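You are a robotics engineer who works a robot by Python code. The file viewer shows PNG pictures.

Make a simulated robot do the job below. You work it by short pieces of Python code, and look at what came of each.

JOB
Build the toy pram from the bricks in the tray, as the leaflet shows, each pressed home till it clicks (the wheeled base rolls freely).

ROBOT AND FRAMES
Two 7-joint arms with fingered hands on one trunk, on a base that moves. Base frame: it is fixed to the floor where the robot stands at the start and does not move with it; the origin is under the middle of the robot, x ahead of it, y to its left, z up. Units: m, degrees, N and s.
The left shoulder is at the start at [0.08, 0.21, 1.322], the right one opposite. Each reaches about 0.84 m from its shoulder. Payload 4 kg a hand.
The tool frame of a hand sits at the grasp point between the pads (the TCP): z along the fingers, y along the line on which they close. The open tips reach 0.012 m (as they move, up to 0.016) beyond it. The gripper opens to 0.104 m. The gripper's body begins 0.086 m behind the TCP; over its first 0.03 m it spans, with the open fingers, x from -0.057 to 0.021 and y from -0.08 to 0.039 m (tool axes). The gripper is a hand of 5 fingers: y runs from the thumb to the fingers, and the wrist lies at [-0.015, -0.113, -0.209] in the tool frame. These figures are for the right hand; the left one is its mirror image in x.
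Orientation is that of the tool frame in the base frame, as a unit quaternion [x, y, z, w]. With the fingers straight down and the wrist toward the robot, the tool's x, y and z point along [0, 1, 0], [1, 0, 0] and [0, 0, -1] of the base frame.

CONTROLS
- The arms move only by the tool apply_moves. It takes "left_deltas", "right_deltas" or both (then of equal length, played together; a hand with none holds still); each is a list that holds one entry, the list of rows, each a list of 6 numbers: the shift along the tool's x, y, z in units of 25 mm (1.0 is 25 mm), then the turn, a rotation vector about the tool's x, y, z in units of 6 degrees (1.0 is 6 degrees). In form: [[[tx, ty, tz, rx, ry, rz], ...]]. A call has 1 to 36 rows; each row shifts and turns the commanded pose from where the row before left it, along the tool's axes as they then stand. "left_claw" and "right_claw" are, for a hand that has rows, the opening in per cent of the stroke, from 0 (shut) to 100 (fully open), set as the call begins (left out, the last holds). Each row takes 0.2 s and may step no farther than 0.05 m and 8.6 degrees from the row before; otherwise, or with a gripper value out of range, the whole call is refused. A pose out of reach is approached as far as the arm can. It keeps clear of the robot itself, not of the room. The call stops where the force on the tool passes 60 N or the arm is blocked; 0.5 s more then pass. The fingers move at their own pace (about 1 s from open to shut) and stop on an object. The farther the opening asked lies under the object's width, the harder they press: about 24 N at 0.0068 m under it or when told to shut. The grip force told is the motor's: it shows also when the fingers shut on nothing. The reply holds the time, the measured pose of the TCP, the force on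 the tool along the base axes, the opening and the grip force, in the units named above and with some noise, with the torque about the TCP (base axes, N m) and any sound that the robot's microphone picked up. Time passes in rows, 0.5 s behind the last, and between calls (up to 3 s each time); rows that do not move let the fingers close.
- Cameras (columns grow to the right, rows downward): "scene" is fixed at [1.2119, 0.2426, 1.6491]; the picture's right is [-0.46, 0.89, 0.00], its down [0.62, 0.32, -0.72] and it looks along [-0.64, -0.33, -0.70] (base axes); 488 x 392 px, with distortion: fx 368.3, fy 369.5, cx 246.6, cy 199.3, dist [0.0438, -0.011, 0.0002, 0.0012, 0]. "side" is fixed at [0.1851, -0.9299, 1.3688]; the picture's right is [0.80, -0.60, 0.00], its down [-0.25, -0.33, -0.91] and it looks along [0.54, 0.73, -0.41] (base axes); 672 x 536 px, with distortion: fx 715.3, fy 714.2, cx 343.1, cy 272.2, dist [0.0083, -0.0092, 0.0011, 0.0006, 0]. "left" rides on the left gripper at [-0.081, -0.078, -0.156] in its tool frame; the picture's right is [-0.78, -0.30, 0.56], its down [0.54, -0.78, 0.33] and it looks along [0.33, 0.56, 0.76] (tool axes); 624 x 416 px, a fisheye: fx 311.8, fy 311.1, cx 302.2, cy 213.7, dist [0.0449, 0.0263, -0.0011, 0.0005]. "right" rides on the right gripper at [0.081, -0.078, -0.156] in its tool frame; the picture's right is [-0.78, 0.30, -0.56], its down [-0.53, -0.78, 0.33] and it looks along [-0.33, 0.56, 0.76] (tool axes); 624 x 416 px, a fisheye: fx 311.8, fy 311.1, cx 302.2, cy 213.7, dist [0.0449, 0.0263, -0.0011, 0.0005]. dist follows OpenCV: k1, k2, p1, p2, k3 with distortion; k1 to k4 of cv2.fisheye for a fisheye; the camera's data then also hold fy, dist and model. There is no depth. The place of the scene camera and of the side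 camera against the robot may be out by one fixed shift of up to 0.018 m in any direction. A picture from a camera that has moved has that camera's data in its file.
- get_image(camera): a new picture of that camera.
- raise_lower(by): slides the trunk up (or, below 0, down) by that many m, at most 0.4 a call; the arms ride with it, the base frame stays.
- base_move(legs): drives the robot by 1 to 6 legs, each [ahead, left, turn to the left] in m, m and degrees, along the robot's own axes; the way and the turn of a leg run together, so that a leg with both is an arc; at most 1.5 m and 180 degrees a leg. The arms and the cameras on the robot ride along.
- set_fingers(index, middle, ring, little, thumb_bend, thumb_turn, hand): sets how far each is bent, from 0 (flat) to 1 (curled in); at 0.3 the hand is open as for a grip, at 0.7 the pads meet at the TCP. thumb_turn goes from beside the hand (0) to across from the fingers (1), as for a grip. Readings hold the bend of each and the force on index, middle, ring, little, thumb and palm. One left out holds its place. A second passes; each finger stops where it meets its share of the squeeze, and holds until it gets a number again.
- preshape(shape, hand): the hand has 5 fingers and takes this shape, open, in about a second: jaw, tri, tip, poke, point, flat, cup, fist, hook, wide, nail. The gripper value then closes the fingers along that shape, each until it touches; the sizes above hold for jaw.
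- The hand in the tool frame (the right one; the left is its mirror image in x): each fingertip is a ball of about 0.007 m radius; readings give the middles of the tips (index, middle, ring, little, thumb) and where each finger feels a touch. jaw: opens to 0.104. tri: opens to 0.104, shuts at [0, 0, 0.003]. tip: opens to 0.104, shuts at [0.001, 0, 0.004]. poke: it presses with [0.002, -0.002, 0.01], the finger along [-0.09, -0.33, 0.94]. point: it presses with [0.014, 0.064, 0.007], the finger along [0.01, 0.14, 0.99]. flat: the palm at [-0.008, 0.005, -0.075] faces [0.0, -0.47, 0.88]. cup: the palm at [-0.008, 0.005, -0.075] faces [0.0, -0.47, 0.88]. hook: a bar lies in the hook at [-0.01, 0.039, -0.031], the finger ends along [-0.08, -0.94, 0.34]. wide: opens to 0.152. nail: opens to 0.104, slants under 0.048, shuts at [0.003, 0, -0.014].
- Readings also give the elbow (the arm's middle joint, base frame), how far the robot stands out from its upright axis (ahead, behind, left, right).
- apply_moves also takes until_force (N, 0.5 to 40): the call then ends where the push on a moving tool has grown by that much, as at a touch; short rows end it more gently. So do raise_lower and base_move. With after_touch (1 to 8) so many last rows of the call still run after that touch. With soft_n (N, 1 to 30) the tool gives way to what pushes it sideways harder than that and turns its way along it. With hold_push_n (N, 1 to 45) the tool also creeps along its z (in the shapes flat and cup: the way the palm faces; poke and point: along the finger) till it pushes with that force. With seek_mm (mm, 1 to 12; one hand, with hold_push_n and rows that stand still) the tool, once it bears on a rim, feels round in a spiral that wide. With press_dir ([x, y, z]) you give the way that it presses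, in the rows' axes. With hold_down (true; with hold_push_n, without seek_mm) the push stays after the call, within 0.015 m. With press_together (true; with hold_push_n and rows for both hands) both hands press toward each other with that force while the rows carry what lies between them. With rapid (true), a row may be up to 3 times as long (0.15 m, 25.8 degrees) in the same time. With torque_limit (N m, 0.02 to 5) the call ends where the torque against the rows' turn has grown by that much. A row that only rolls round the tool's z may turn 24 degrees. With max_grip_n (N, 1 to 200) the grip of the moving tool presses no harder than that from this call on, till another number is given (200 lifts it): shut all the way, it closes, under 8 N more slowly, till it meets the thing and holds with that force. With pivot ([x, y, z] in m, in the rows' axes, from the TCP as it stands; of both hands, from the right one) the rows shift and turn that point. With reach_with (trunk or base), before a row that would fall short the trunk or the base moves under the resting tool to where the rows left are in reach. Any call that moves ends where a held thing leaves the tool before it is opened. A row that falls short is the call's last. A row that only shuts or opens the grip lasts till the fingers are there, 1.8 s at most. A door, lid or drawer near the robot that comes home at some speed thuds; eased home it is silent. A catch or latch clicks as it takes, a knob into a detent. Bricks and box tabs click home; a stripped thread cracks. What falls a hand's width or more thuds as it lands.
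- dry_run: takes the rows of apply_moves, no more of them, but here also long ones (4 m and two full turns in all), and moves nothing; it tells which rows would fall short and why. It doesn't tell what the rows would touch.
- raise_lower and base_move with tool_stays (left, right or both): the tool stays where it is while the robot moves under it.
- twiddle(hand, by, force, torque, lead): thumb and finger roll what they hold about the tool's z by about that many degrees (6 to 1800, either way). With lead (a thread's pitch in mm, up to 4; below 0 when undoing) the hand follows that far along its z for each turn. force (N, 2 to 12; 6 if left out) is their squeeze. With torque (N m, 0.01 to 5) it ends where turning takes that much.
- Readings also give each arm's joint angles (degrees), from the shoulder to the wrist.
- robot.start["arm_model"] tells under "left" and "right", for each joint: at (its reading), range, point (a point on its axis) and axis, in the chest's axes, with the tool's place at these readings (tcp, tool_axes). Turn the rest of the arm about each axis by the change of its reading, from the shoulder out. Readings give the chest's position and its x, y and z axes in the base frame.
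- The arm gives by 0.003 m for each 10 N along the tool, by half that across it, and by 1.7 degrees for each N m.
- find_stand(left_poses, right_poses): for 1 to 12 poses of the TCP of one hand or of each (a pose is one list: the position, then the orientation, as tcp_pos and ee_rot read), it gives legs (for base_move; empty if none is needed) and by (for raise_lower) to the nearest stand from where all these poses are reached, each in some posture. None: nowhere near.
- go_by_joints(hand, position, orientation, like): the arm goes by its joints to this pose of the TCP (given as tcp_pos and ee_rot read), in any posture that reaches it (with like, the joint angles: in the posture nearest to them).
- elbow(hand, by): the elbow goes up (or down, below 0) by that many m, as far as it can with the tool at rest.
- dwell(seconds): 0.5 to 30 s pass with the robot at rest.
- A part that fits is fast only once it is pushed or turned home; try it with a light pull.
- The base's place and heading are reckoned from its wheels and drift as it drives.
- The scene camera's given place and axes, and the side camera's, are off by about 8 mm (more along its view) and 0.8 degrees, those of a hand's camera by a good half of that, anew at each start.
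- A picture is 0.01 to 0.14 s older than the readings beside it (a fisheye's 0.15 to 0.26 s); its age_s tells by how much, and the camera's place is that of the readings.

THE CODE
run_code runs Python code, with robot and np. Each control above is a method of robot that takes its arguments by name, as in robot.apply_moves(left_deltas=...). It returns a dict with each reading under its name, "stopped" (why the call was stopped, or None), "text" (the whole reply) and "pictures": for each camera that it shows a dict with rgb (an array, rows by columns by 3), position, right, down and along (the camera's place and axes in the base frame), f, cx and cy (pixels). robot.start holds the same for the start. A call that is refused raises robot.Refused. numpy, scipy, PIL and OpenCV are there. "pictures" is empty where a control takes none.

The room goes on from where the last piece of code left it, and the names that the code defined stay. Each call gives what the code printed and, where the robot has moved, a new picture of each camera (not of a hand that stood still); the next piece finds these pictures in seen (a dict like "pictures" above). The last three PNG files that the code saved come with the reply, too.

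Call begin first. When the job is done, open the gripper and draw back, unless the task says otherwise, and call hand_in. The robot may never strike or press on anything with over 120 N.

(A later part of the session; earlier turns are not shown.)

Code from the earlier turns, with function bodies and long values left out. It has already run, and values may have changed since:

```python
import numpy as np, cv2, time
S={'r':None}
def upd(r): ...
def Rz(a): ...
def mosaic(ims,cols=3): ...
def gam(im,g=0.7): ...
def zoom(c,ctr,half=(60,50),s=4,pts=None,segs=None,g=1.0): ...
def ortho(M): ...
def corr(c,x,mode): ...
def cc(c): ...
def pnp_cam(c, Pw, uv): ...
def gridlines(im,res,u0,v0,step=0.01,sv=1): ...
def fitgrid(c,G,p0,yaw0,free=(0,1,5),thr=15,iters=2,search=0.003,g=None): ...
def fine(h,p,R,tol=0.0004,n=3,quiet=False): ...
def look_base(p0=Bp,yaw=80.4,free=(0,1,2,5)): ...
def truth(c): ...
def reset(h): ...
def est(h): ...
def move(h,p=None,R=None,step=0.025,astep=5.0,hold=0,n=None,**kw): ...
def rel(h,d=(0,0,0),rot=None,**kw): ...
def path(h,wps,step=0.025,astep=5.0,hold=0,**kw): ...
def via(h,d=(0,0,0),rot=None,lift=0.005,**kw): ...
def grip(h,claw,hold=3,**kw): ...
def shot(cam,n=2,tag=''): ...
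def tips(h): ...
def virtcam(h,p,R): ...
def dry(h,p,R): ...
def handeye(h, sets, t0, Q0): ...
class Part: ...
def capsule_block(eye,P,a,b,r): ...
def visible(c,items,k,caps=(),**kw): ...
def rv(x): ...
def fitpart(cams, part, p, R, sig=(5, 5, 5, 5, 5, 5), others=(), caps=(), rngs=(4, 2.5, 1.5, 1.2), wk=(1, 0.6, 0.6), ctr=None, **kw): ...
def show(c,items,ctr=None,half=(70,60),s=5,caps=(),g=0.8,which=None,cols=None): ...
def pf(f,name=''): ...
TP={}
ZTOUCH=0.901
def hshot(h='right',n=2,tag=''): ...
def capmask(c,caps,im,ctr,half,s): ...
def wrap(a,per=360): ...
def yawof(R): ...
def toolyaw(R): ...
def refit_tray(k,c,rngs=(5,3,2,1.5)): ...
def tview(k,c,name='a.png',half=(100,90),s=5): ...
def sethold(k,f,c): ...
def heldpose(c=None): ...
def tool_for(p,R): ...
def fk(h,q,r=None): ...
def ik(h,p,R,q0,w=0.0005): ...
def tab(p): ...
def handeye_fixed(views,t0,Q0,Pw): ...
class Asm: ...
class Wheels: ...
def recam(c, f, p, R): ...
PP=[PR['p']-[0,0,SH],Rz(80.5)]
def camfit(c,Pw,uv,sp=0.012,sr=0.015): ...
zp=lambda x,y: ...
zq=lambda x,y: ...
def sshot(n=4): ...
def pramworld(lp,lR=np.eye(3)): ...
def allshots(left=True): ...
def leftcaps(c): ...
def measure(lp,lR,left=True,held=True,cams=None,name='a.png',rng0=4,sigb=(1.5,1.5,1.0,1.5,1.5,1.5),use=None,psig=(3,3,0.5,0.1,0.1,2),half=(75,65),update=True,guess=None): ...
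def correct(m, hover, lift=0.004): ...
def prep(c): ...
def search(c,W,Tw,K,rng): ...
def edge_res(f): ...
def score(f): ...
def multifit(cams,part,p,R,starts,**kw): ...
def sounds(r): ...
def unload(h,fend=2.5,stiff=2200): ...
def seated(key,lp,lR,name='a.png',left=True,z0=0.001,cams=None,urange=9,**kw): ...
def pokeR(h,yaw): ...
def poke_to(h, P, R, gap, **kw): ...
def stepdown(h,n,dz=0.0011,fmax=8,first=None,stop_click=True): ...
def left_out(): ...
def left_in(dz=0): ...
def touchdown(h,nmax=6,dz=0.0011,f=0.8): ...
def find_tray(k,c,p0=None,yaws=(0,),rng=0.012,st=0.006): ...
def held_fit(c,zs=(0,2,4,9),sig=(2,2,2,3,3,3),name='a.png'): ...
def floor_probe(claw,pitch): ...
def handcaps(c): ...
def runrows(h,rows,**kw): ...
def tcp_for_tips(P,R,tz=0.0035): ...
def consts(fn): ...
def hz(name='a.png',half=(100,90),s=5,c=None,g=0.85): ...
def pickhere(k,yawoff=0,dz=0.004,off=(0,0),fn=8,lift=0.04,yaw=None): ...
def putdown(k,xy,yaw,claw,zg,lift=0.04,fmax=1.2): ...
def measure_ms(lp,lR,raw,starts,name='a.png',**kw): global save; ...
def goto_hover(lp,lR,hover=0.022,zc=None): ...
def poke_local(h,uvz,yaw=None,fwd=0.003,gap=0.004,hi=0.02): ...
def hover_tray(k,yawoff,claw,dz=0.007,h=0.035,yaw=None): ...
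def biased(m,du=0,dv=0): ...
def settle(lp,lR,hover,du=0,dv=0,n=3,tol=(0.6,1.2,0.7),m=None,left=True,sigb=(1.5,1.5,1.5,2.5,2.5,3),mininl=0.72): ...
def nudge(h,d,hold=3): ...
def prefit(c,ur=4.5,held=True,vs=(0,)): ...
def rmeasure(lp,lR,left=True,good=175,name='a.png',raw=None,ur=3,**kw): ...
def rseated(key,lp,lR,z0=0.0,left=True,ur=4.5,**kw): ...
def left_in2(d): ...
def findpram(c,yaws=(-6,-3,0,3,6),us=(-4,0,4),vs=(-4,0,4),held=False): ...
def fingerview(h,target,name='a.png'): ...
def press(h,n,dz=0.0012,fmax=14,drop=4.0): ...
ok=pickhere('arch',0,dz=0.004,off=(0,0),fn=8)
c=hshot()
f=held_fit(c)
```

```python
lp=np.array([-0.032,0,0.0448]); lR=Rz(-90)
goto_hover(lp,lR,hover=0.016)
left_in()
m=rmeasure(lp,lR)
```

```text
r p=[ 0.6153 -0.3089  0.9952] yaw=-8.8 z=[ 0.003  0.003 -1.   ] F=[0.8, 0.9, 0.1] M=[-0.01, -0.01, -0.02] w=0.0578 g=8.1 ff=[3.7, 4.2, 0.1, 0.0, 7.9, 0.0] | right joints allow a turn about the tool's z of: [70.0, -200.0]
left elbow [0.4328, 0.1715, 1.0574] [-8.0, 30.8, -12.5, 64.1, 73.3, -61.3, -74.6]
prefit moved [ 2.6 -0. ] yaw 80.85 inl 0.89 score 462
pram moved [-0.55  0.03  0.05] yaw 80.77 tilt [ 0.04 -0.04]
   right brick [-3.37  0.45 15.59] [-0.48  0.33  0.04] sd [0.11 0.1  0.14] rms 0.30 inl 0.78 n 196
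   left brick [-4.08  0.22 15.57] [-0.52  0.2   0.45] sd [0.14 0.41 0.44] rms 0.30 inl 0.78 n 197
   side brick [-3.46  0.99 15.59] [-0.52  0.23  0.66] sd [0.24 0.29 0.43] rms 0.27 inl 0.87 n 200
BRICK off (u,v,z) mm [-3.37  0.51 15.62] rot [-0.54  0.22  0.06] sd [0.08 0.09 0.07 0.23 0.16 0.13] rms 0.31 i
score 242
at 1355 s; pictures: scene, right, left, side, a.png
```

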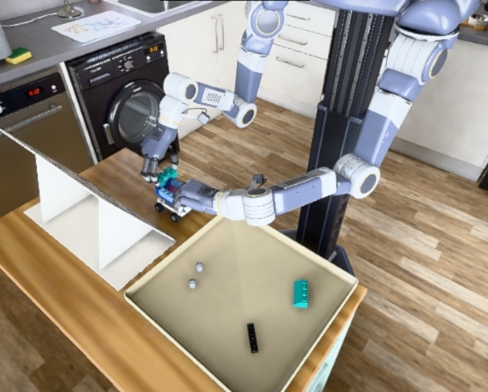

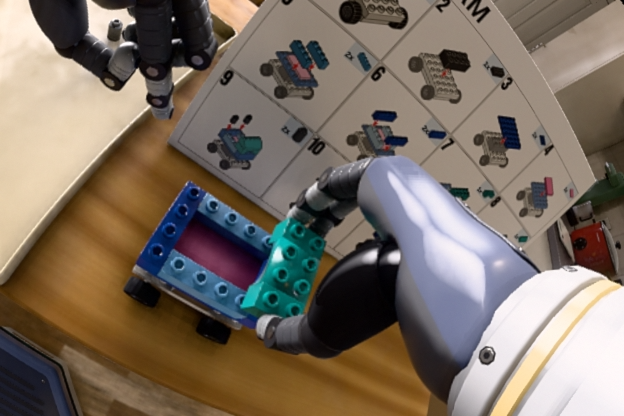

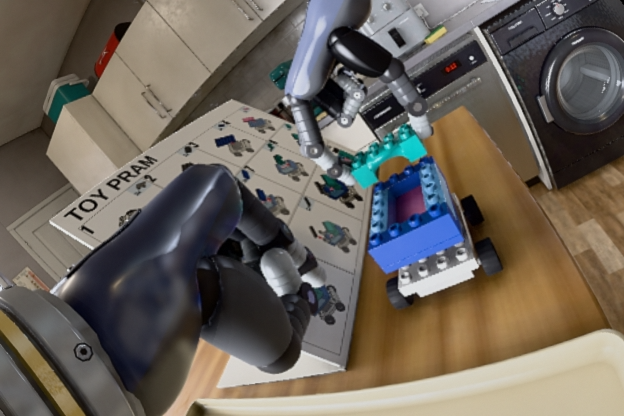

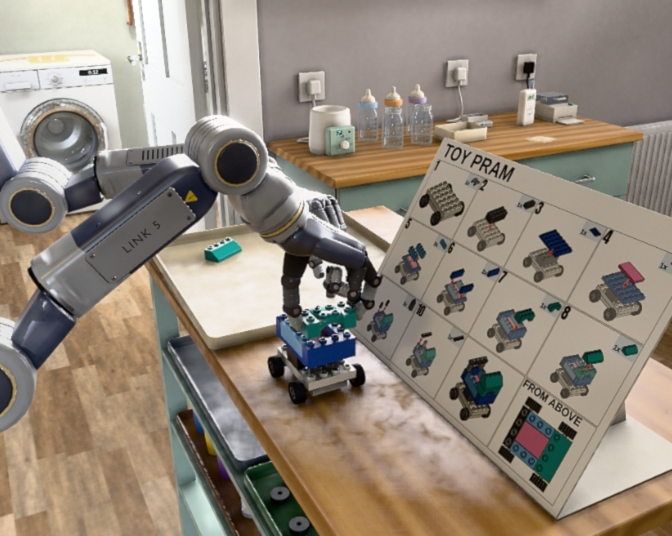

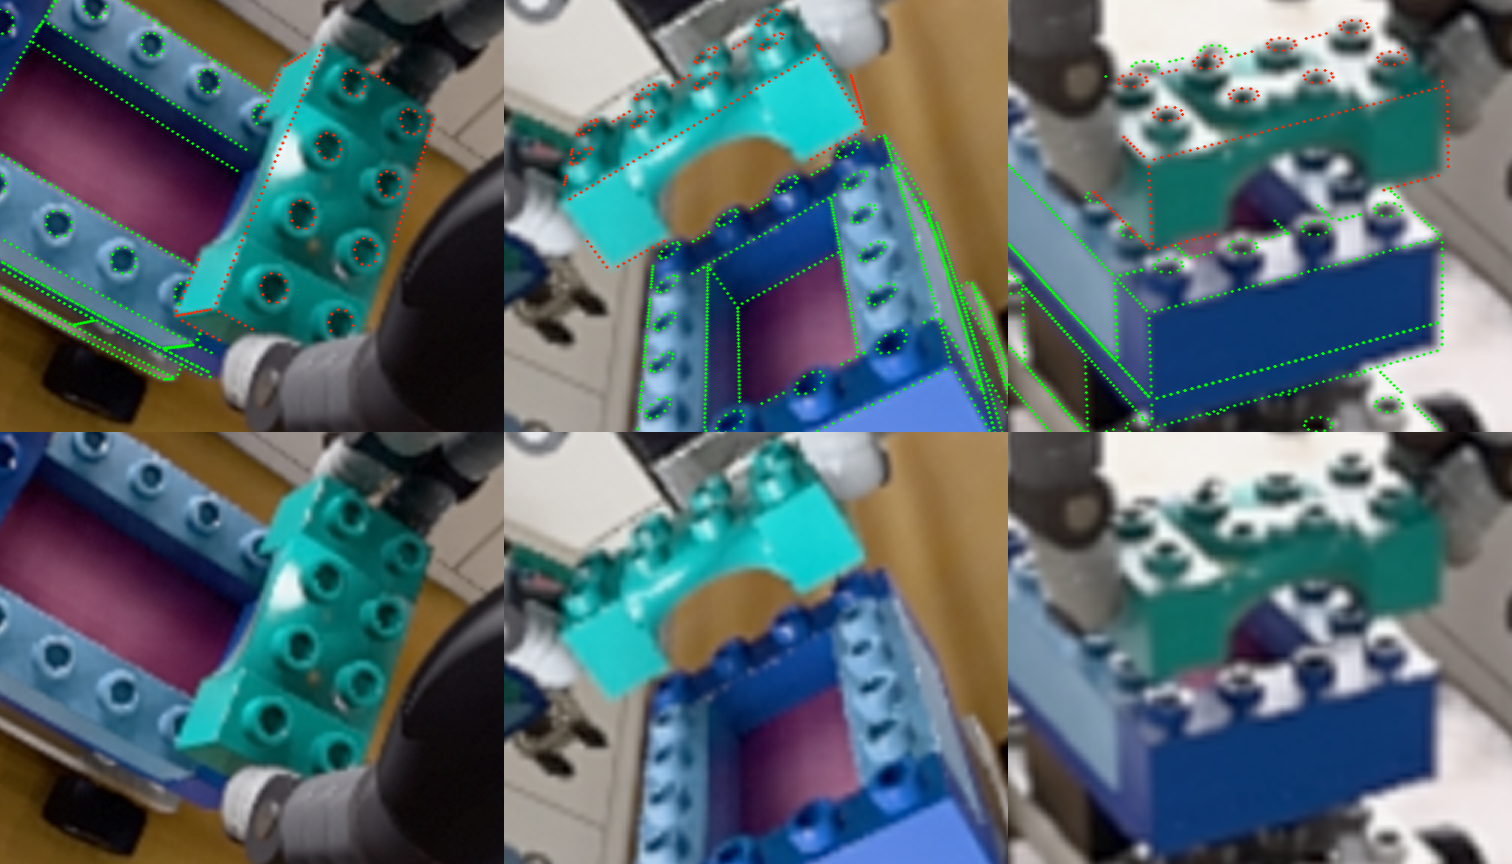

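```python
correct(m,0.007,0.0)
m=rmeasure(lp,lR)
```

```text
<string>:19: RuntimeWarning: invalid value encountered in scalar divide
Traceback (most recent call last):
  File "code181", line 1, in <module>
    correct(m,0.007,0.0)
    ~~~~~~~^^^^^^^^^^^^^
ValueError: cannot convert float NaN to integer
at 1355 s; pictures: none, as the robot has not moved
```

```python
print(est('right'))
correct(m,0.007,0.001)
m=rmeasure(lp,lR)
```

```text
(array([ 0.6156, -0.3082,  0.9952]), array([[ 0.1547,  0.988 ,  0.001 ],
       [ 0.988 , -0.1547,  0.0009],
       [ 0.001 ,  0.0009, -1.    ]]))
prefit moved [-0.8  0.9] yaw 81.03 inl 0.92 score 501
pram moved [-0.22 -0.01  0.  ] yaw 81.19 tilt [0.05 0.01]
   right brick [1.51 0.04 7.2 ] [ 0.58  0.05 -0.39] sd [0.11 0.1  0.14] rms 0.28 inl 0.81 n 202
   left brick [ 0.7  -0.16  7.28] [ 0.47  0.   -0.29] sd [0.16 0.38 0.48] rms 0.31 inl 0.76 n 198
   side brick [1.33 0.59 7.22] [ 0.6  -0.12 -0.06] sd [0.25 0.31 0.45] rms 0.32 inl 0.83 n 197
BRICK off (u,v,z) mm [1.52 0.1  7.25] rot [ 0.56 -0.08 -0.39] sd [0.08 0.09 0.08 0.25 0.17 0.13] rms 0.34 inl 
score 217
at 1358 s; pictures: scene, right, side, a.png
```

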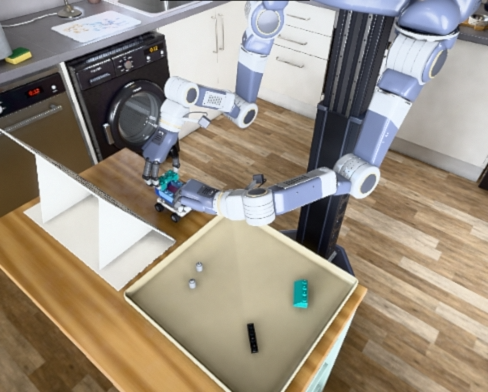

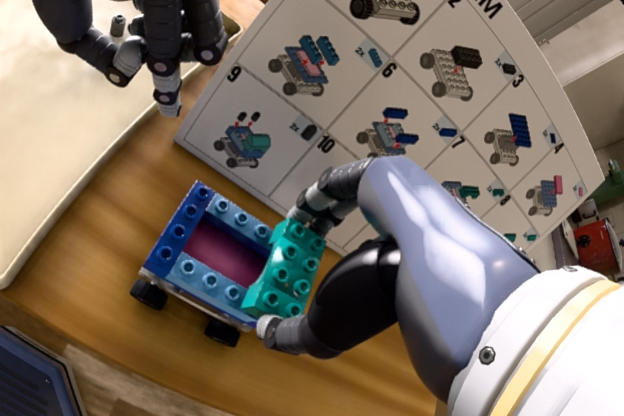

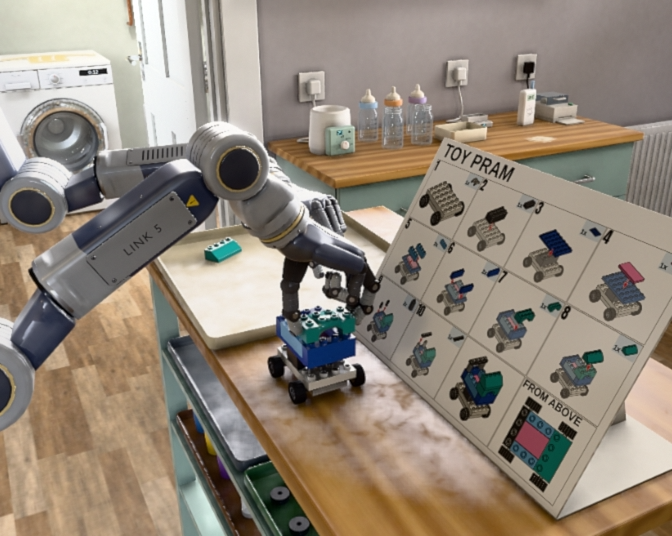

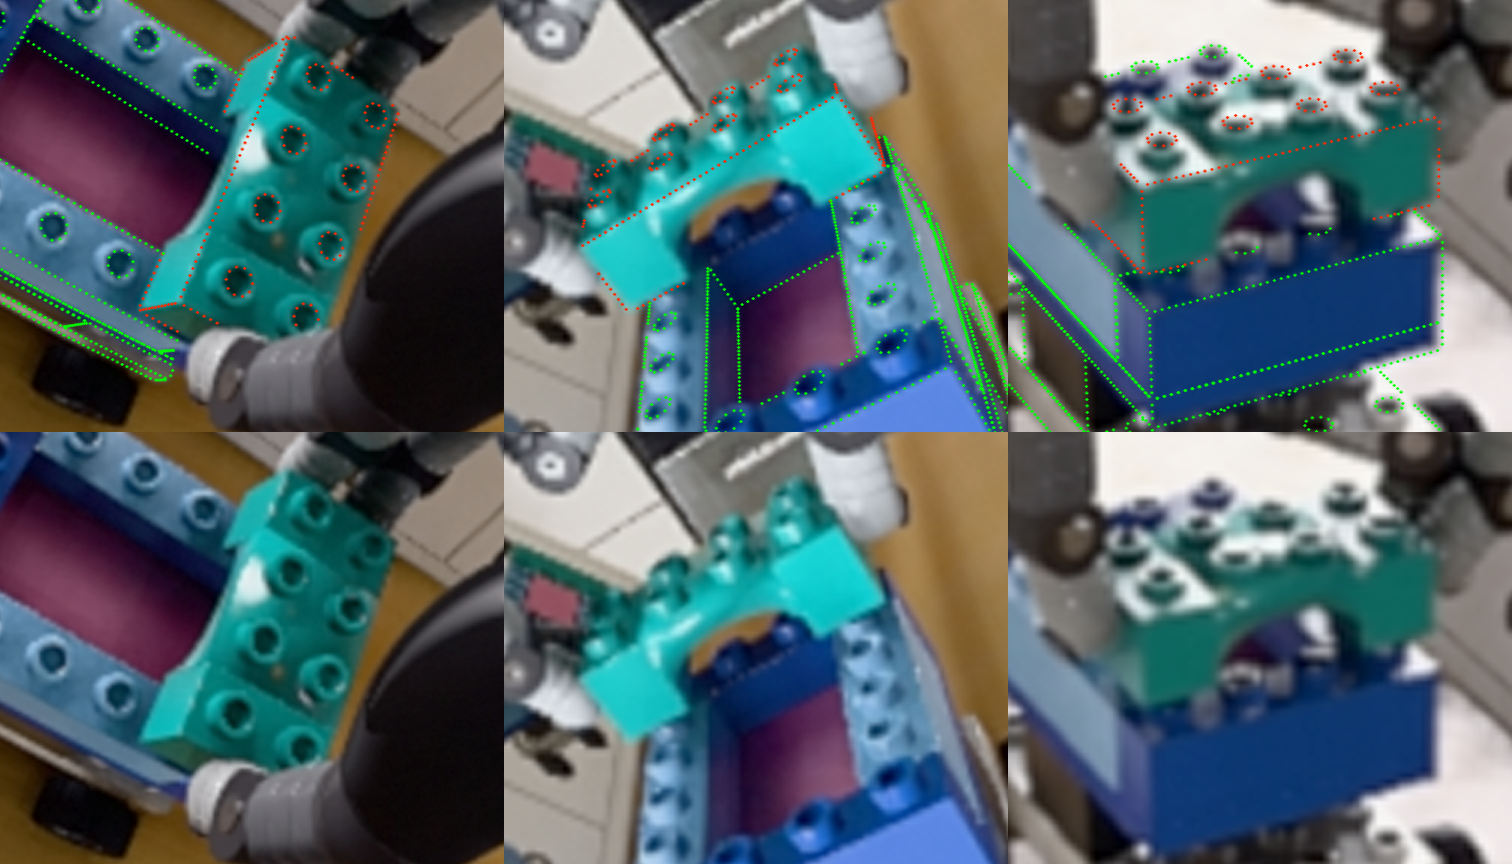

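```python
nudge('right',PP[1]@np.array([-0.0014,0,-0.0012]))
m=rmeasure(lp,lR)
```

```text
nudge [-0.2 -1.4 -1.2] F [-0.18, 0.35, -0.14] []
prefit moved [-1.1  0.3] yaw 81.04 inl 0.91 score 480
pram moved [-0.02  0.06 -0.01] yaw 81.13 tilt [0.06 0.04]
   right brick [1.07 0.48 6.13] [ 0.46 -0.28 -0.41] sd [0.11 0.1  0.14] rms 0.28 inl 0.81 n 202
   left brick [0.41 0.49 6.22] [ 0.37 -0.38 -0.41] sd [0.15 0.38 0.46] rms 0.28 inl 0.83 n 199
   side brick [0.92 1.23 6.18] [ 0.46 -0.4   0.21] sd [0.24 0.29 0.42] rms 0.27 inl 0.95 n 192
BRICK off (u,v,z) mm [1.09 0.65 6.22] rot [ 0.42 -0.41 -0.38] sd [0.08 0.09 0.07 0.24 0.17 0.13] rms 0.32 inl 
score 233
at 1360 s; pictures: scene, side, a.png
```

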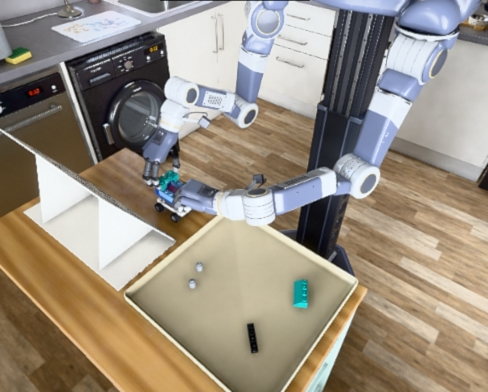

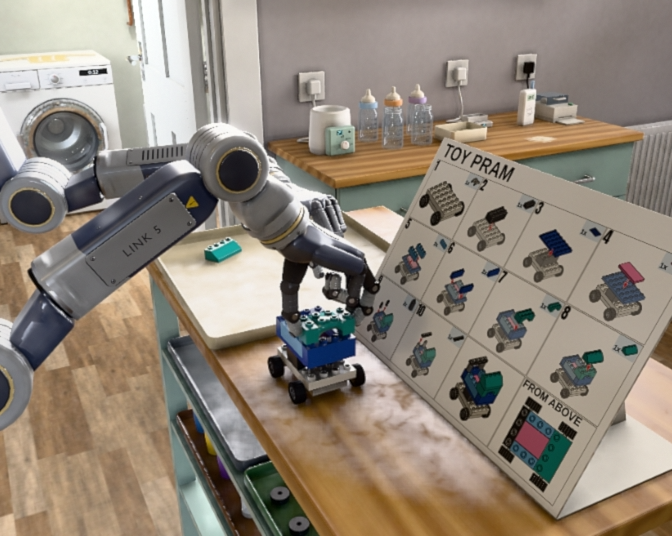

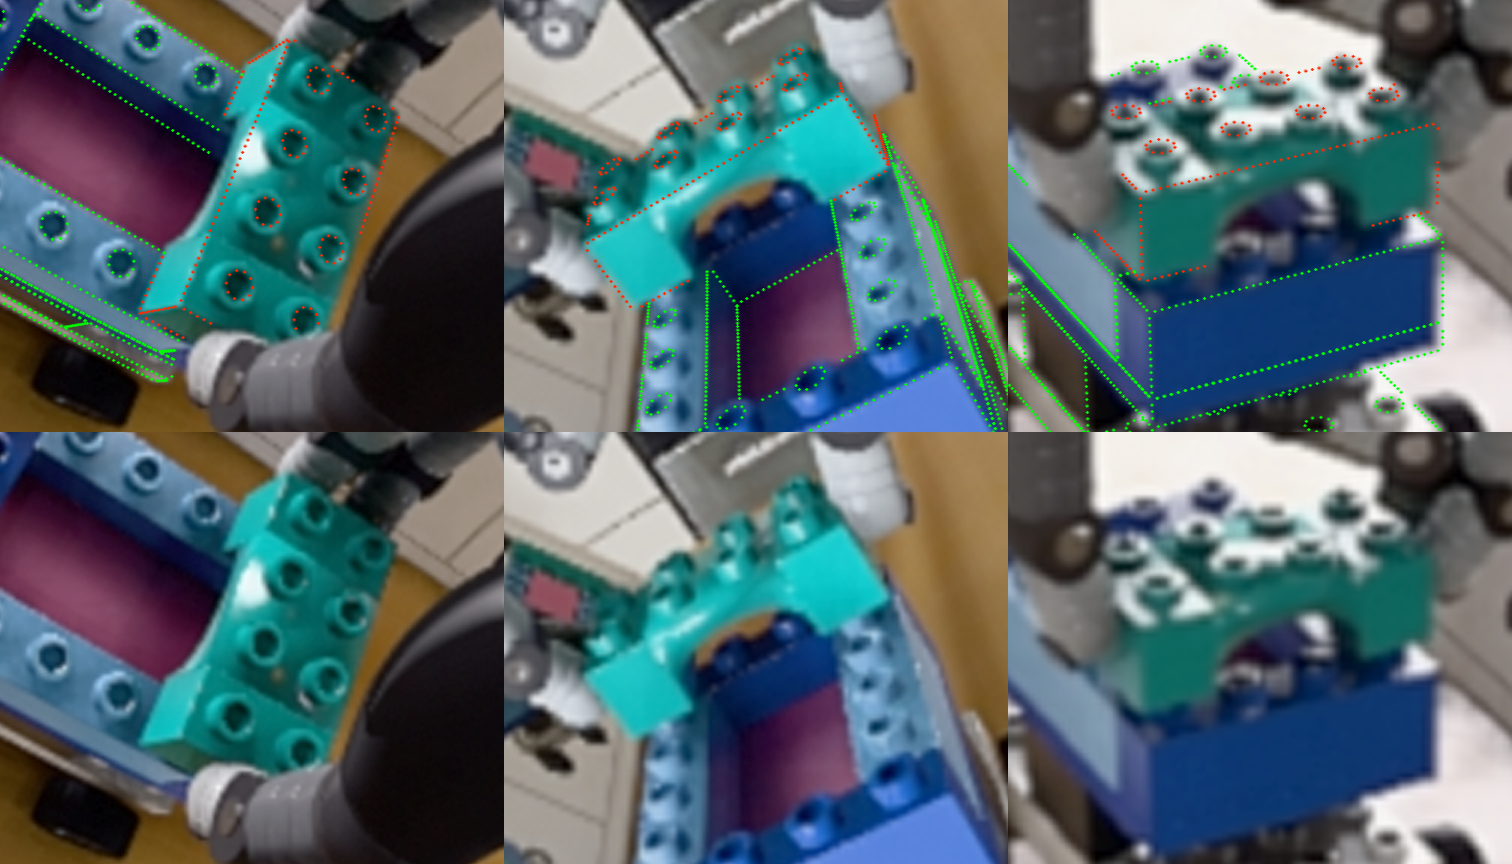

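```python
nudge('right',PP[1]@np.array([-0.0011,-0.0003,-0.0008]))
m=rmeasure(lp,lR)
if abs(m['e'][0])<0.7 and abs(m['e'][1])<0.8:
    stepdown('right',4,dz=0.0011,fmax=2.5)
    m=rmeasure(lp,lR)
```

```text
nudge [ 0.1 -1.1 -0.8] F [0.02, 0.02, -0.36] []
prefit moved [0.2 0.5] yaw 80.93 inl 0.88 score 441
pram moved [-0.06  0.03  0.02] yaw 81.00 tilt [0.06 0.  ]
   right brick [-0.67  0.07  4.96] [ 0.48 -0.19 -0.44] sd [0.11 0.1  0.14] rms 0.30 inl 0.80 n 202
   left brick [-1.38  0.08  5.03] [ 0.42 -0.31 -0.47] sd [0.15 0.38 0.47] rms 0.30 inl 0.83 n 199
   side brick [-0.69  0.66  5.01] [ 0.42 -0.34  0.22] sd [0.23 0.29 0.42] rms 0.24 inl 0.88 n 195
BRICK off (u,v,z) mm [-0.65  0.19  5.04] rot [ 0.41 -0.32 -0.43] sd [0.08 0.09 0.07 0.24 0.17 0.13] rms 0.32 i
score 232
down 1.1 p [0.6164, -0.3082, 0.984] F [ 0.3  -0.36 -0.29] ff [3.7, 3.7, 7.7] tip [ 8.6 36.6  3.3] []
down 2.2 p [0.6164, -0.3062, 0.9827] F [ 0.05 -0.13  0.47] ff [3.8, 4.2, 7.6] tip [ 8.6 36.6  3.3] []
down 3.3 p [0.6165, -0.3062, 0.9825] F [0.25 0.09 2.51] ff [4.1, 4.3, 7.7] tip [ 8.6 36.6  3.3] []
prefit moved [0.5 0.4] yaw 80.29 inl 0.92 score 462
pram moved [-0.2  -0.01  0.02] yaw 80.28 tilt [ 0.04 -0.04]
   right brick [-0.24 -0.01  3.67] [ 0.16  0.14 -0.24] sd [0.11 0.1  0.14] rms 0.30 inl 0.81 n 201
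   left brick [-0.85  0.08  3.72] [ 0.16  0.03 -0.27] sd [0.12 0.36 0.41] rms 0.26 inl 0.79 n 197
   side brick [-0.36  0.37  3.71] [0.12 0.04 0.15] sd [0.23 0.29 0.43] rms 0.25 inl 0.85 n 196
BRICK off (u,v,z) mm [-0.24  0.1   3.74] rot [ 0.12  0.03 -0.23] sd [0.08 0.09 0.07 0.24 0.16 0.13] rms 0.30 i
score 249
at 1365 s; pictures: scene, right, side, a.png
```

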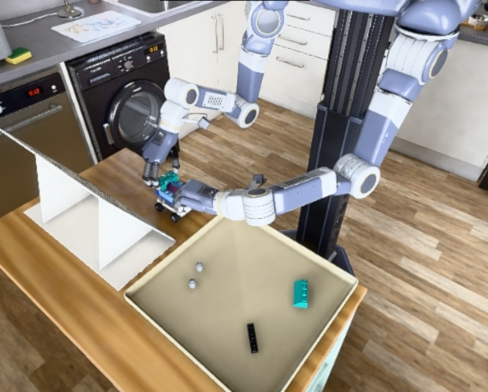

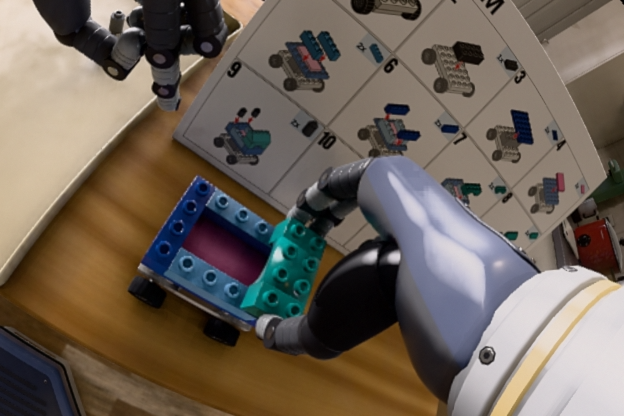

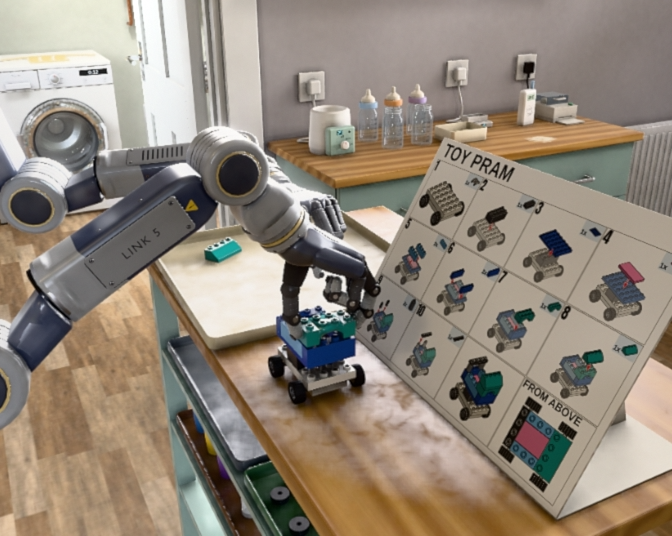

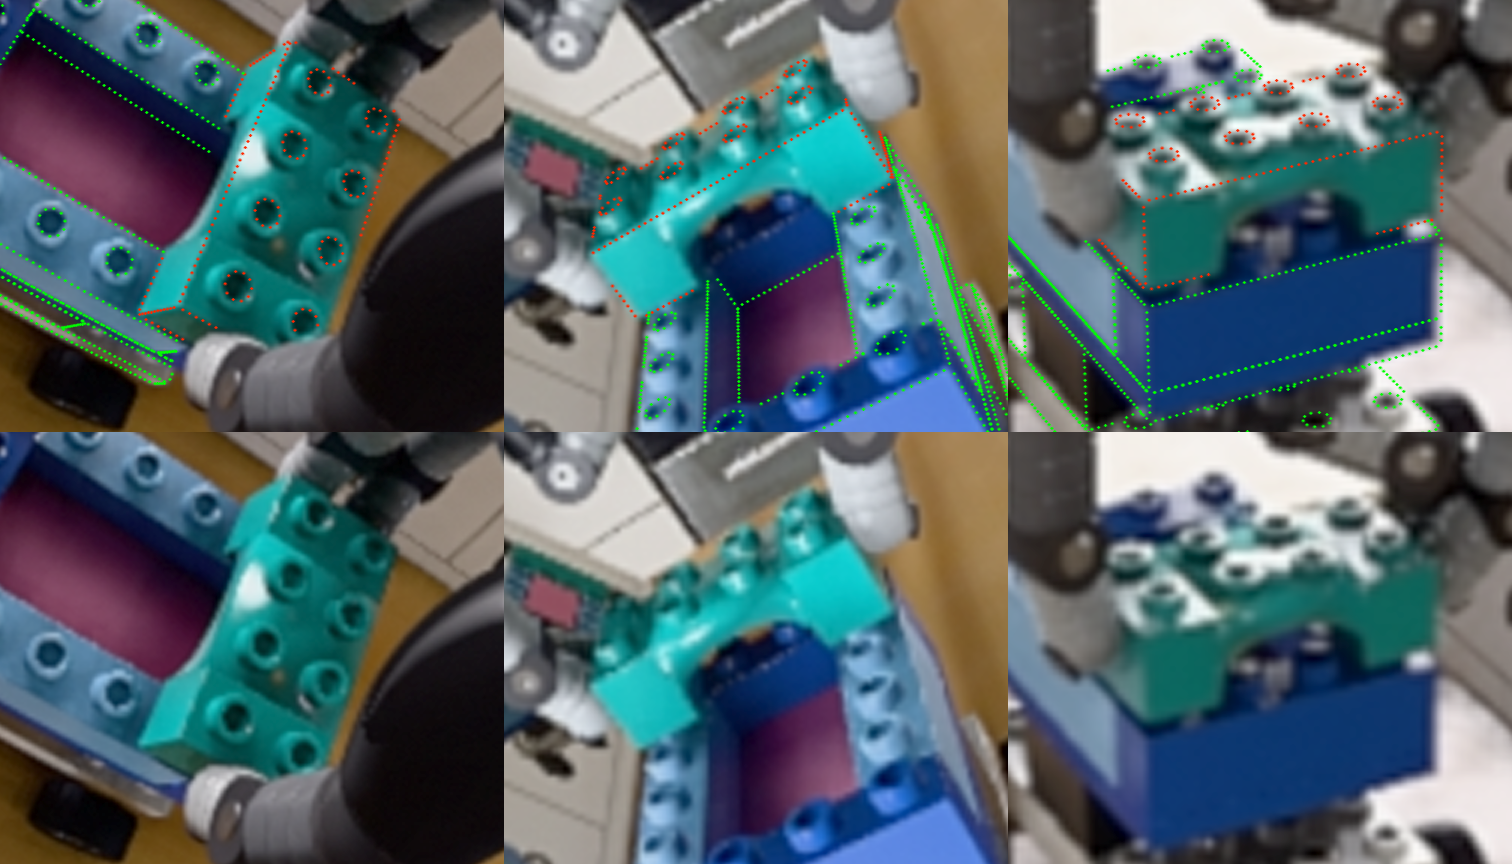

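```python
Pt,Rp=poke_local('left',(0.024,-0.024,0.0492),yaw=yawof(PP[1])-180)
print(S['r']['left_mean force'],S['r']['left_finger forces'])
fingerview('left',pramworld(np.array([0.024,-0.024,0.0492]))[0])
```

```text
tip local [ 28.1 -24.1  58.6]
[0.08, -0.21, 0.18] [0.1, 0.0, 0.1, 0.0, 0.0, 0.0]
at 1369 s; pictures: scene, left, side, a.png
```

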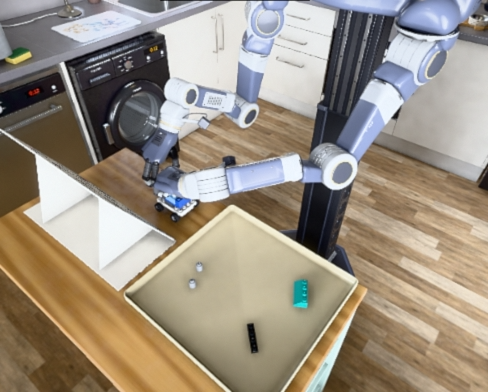

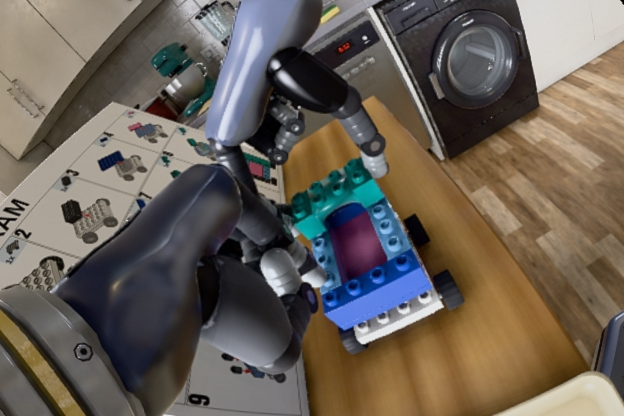

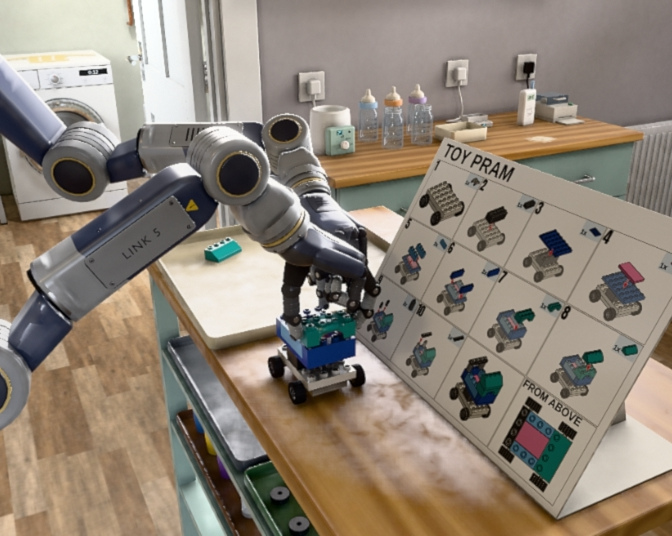

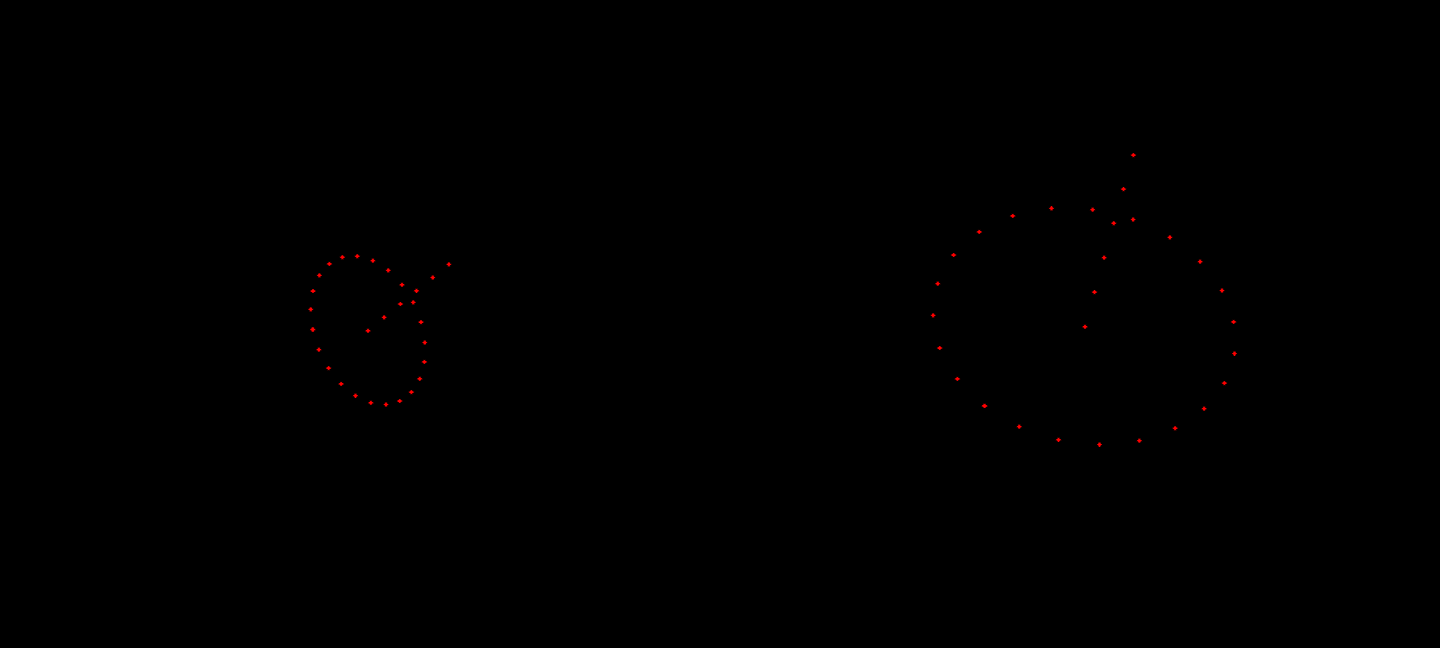

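```python
fingerview('left',np.array([0.024,-0.024,0.0492]))
press('left',7,dz=0.0012,fmax=3.8)
print('tip local',(PP[1].T@(tips('left')[0]-PP[0])*1000).round(1))
```

```text
1.2 z 0.9759 F [ 0.04  0.2  -0.12] ff [0.0, 0.1, 0.1] other [0.59, -0.48, 2.63] []
2.4 z 0.9751 F [0.03 0.12 0.27] ff [0.1, 0.0, 0.1] other [0.57, -0.54, 2.71] []
3.6 z 0.9735 F [ 0.1  -0.15  0.62] ff [1.2, 0.1, 0.0] other [0.77, 0.05, 3.0] []
4.8 z 0.9745 F [ 0.13 -0.43  3.19] ff [3.3, 0.0, 0.1] other [1.05, 0.24, 2.4] []
6.0 z 0.9747 F [-1.07 -0.18  4.59] ff [4.7, 0.0, 0.1] other [1.47, 0.53, 2.63] []
tip local [ 26.8 -25.9  56. ]
at 1374 s; pictures: scene, side, a.png
```

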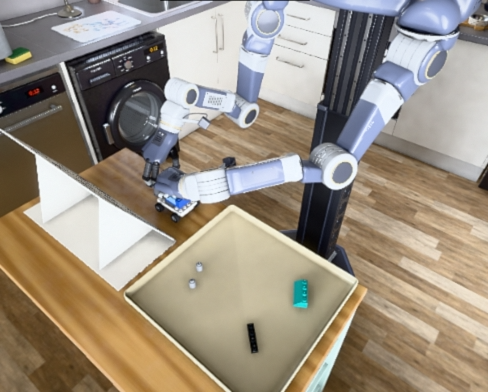

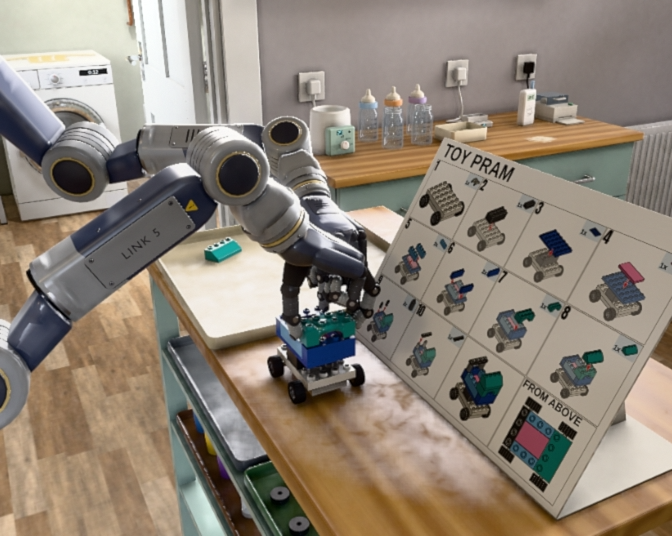

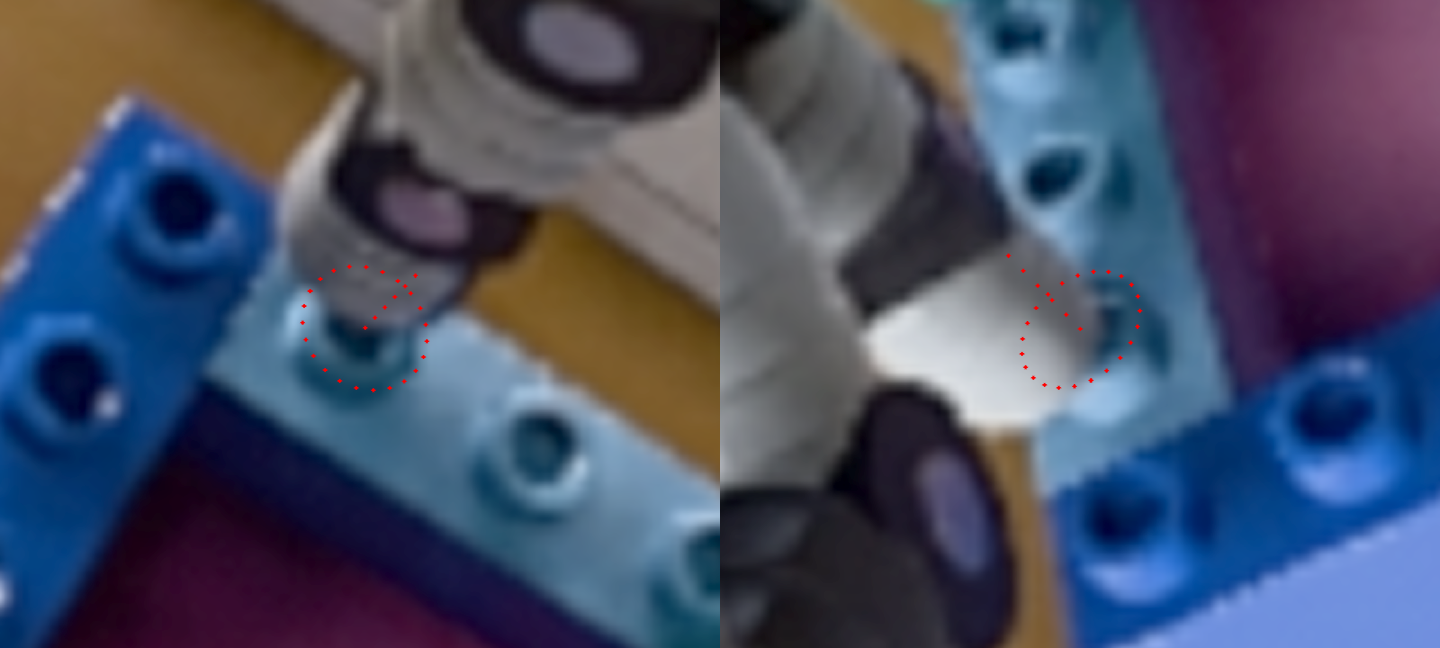

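```python
press('right',1,dz=0.0011,fmax=5)
grip('right',0,hold=5,max_grip_n=18)
res=press('right',8,dz=0.0012,fmax=13.5)
print(res, np.array(S['r']['right_fingertips'])[[0,1,4]], S['r'].get('right_touch'))
```

```text
1.1 z 0.9822 F [1.2  0.86 3.9 ] ff [3.8, 4.4, 7.6] other [-0.83, -1.17, 4.56] []
r p=[ 0.6166 -0.3059  0.982 ] yaw=-9.2 z=[-0.006  0.008 -1.   ] F=[0.6, 1.2, 4.0] M=[0.02, -0.03, -0.04] w=0.0545 g=18.1 ff=[9.8, 8.8, 0.1, 0.0, 18.6, 0.0] | right joints allow a turn about the tool's z of: [80.0, -200.0]
1.2 z 0.9819 F [0.95 0.47 5.53] ff [9.9, 9.1, 18.7] other [0.12, -1.09, 3.2] []
2.4 z 0.9805 F [ 0.51 -0.53  7.5 ] ff [9.6, 8.5, 18.7] other [0.21, 0.68, 3.82] []
3.6 z 0.9803 F [-0.23 -1.34  8.71] ff [8.8, 8.8, 18.0] other [0.09, 1.19, 4.1] []
4.8 z 0.9801 F [ 0.59 -0.11 10.87] ff [8.9, 8.9, 17.6] other [0.33, 0.7, 3.92] []
6.0 z 0.9784 F [-0.16 -0.45  9.99] ff [9.0, 8.8, 17.7] other [0.17, 0.6, 3.45] []
7.2 z 0.9787 F [ 0.37 -0.88 10.14] ff [9.1, 8.8, 17.4] other [0.62, 0.77, 4.6] []
8.4 z 0.9779 F [-0.36 -0.82 12.42] ff [9.0, 8.8, 17.7] other [0.56, 1.19, 3.4] ['heard: click']
click [[ 0.0088  0.0352  0.0047]
 [-0.0075  0.0343  0.0046]
 [-0.0002 -0.0367  0.0029]] [[0.0087, 0.031, 0.0039], [-0.0087, 0.0309, 0.0037], None, None, [0.0001, -0.0333, 0.0036]]
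at 1382 s; pictures: scene, right, side
```

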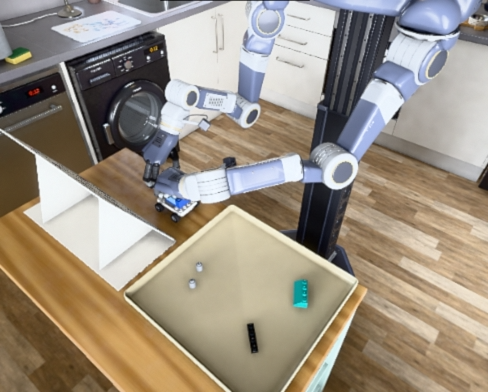

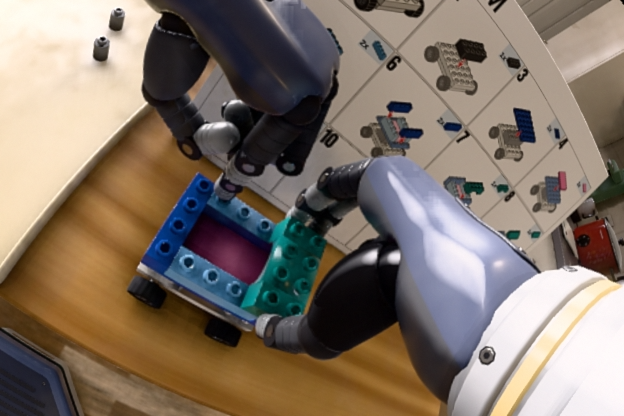

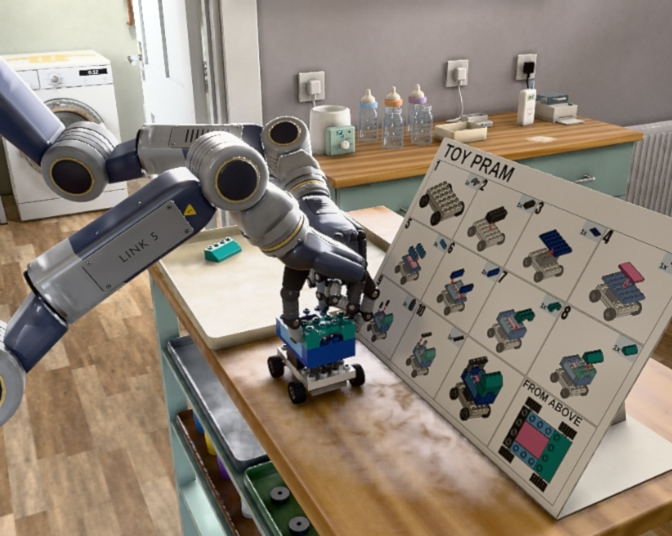

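```python
res=press('right',1,dz=0.0012,fmax=15)
m=rseated('arch',lp,lR)
```

```text
1.2 z 0.9778 F [ 0.04 -0.03 12.85] ff [9.0, 8.9, 17.8] other [0.85, 0.19, 4.54] []
prefit moved [-0.3  0.4] yaw 80.51 inl 0.91 score 462
   right pram dx [-0.13  0.05  0.25  0.02  0.28  0.01] rms 0.21 inl 0.95 n 808
   left pram dx [-0.3  -0.52 -1.4   0.2   0.26 -0.17] rms 0.37 inl 0.68 n 1105
   side pram dx [ 0.95  0.22 -1.07 -0.22  0.03 -0.16] rms 0.24 inl 0.89 n 901
pram moved [-0.04  0.06 -0.05] yaw 80.50 tilt [ 0.07 -0.01]
   scores [197. 199. 199. 199. 199.] [0.1, 0.1, 0.0, 0.0, 0.0]
   right brick [-0.19 -0.01  0.14] [-0.08  0.35 -0.05] sd [0.11 0.1  0.15] rms 0.27 inl 0.85 n 200
   left brick [-0.51 -0.12  0.16] [-0.24  0.27 -0.05] sd [0.12 0.24 0.34] rms 0.32 inl 0.69 n 188
   side brick [-0.22  0.44  0.16] [-0.14  0.31  0.31] sd [0.26 0.3  0.47] rms 0.29 inl 0.84 n 188
BRICK off (u,v,z) mm [-0.2   0.01  0.19] rot [-0.16  0.3  -0.02] sd [0.08 0.09 0.08 0.24 0.19 0.14] rms 0.31 inl 0.76
at 1384 s; pictures: scene, side, a.png
```

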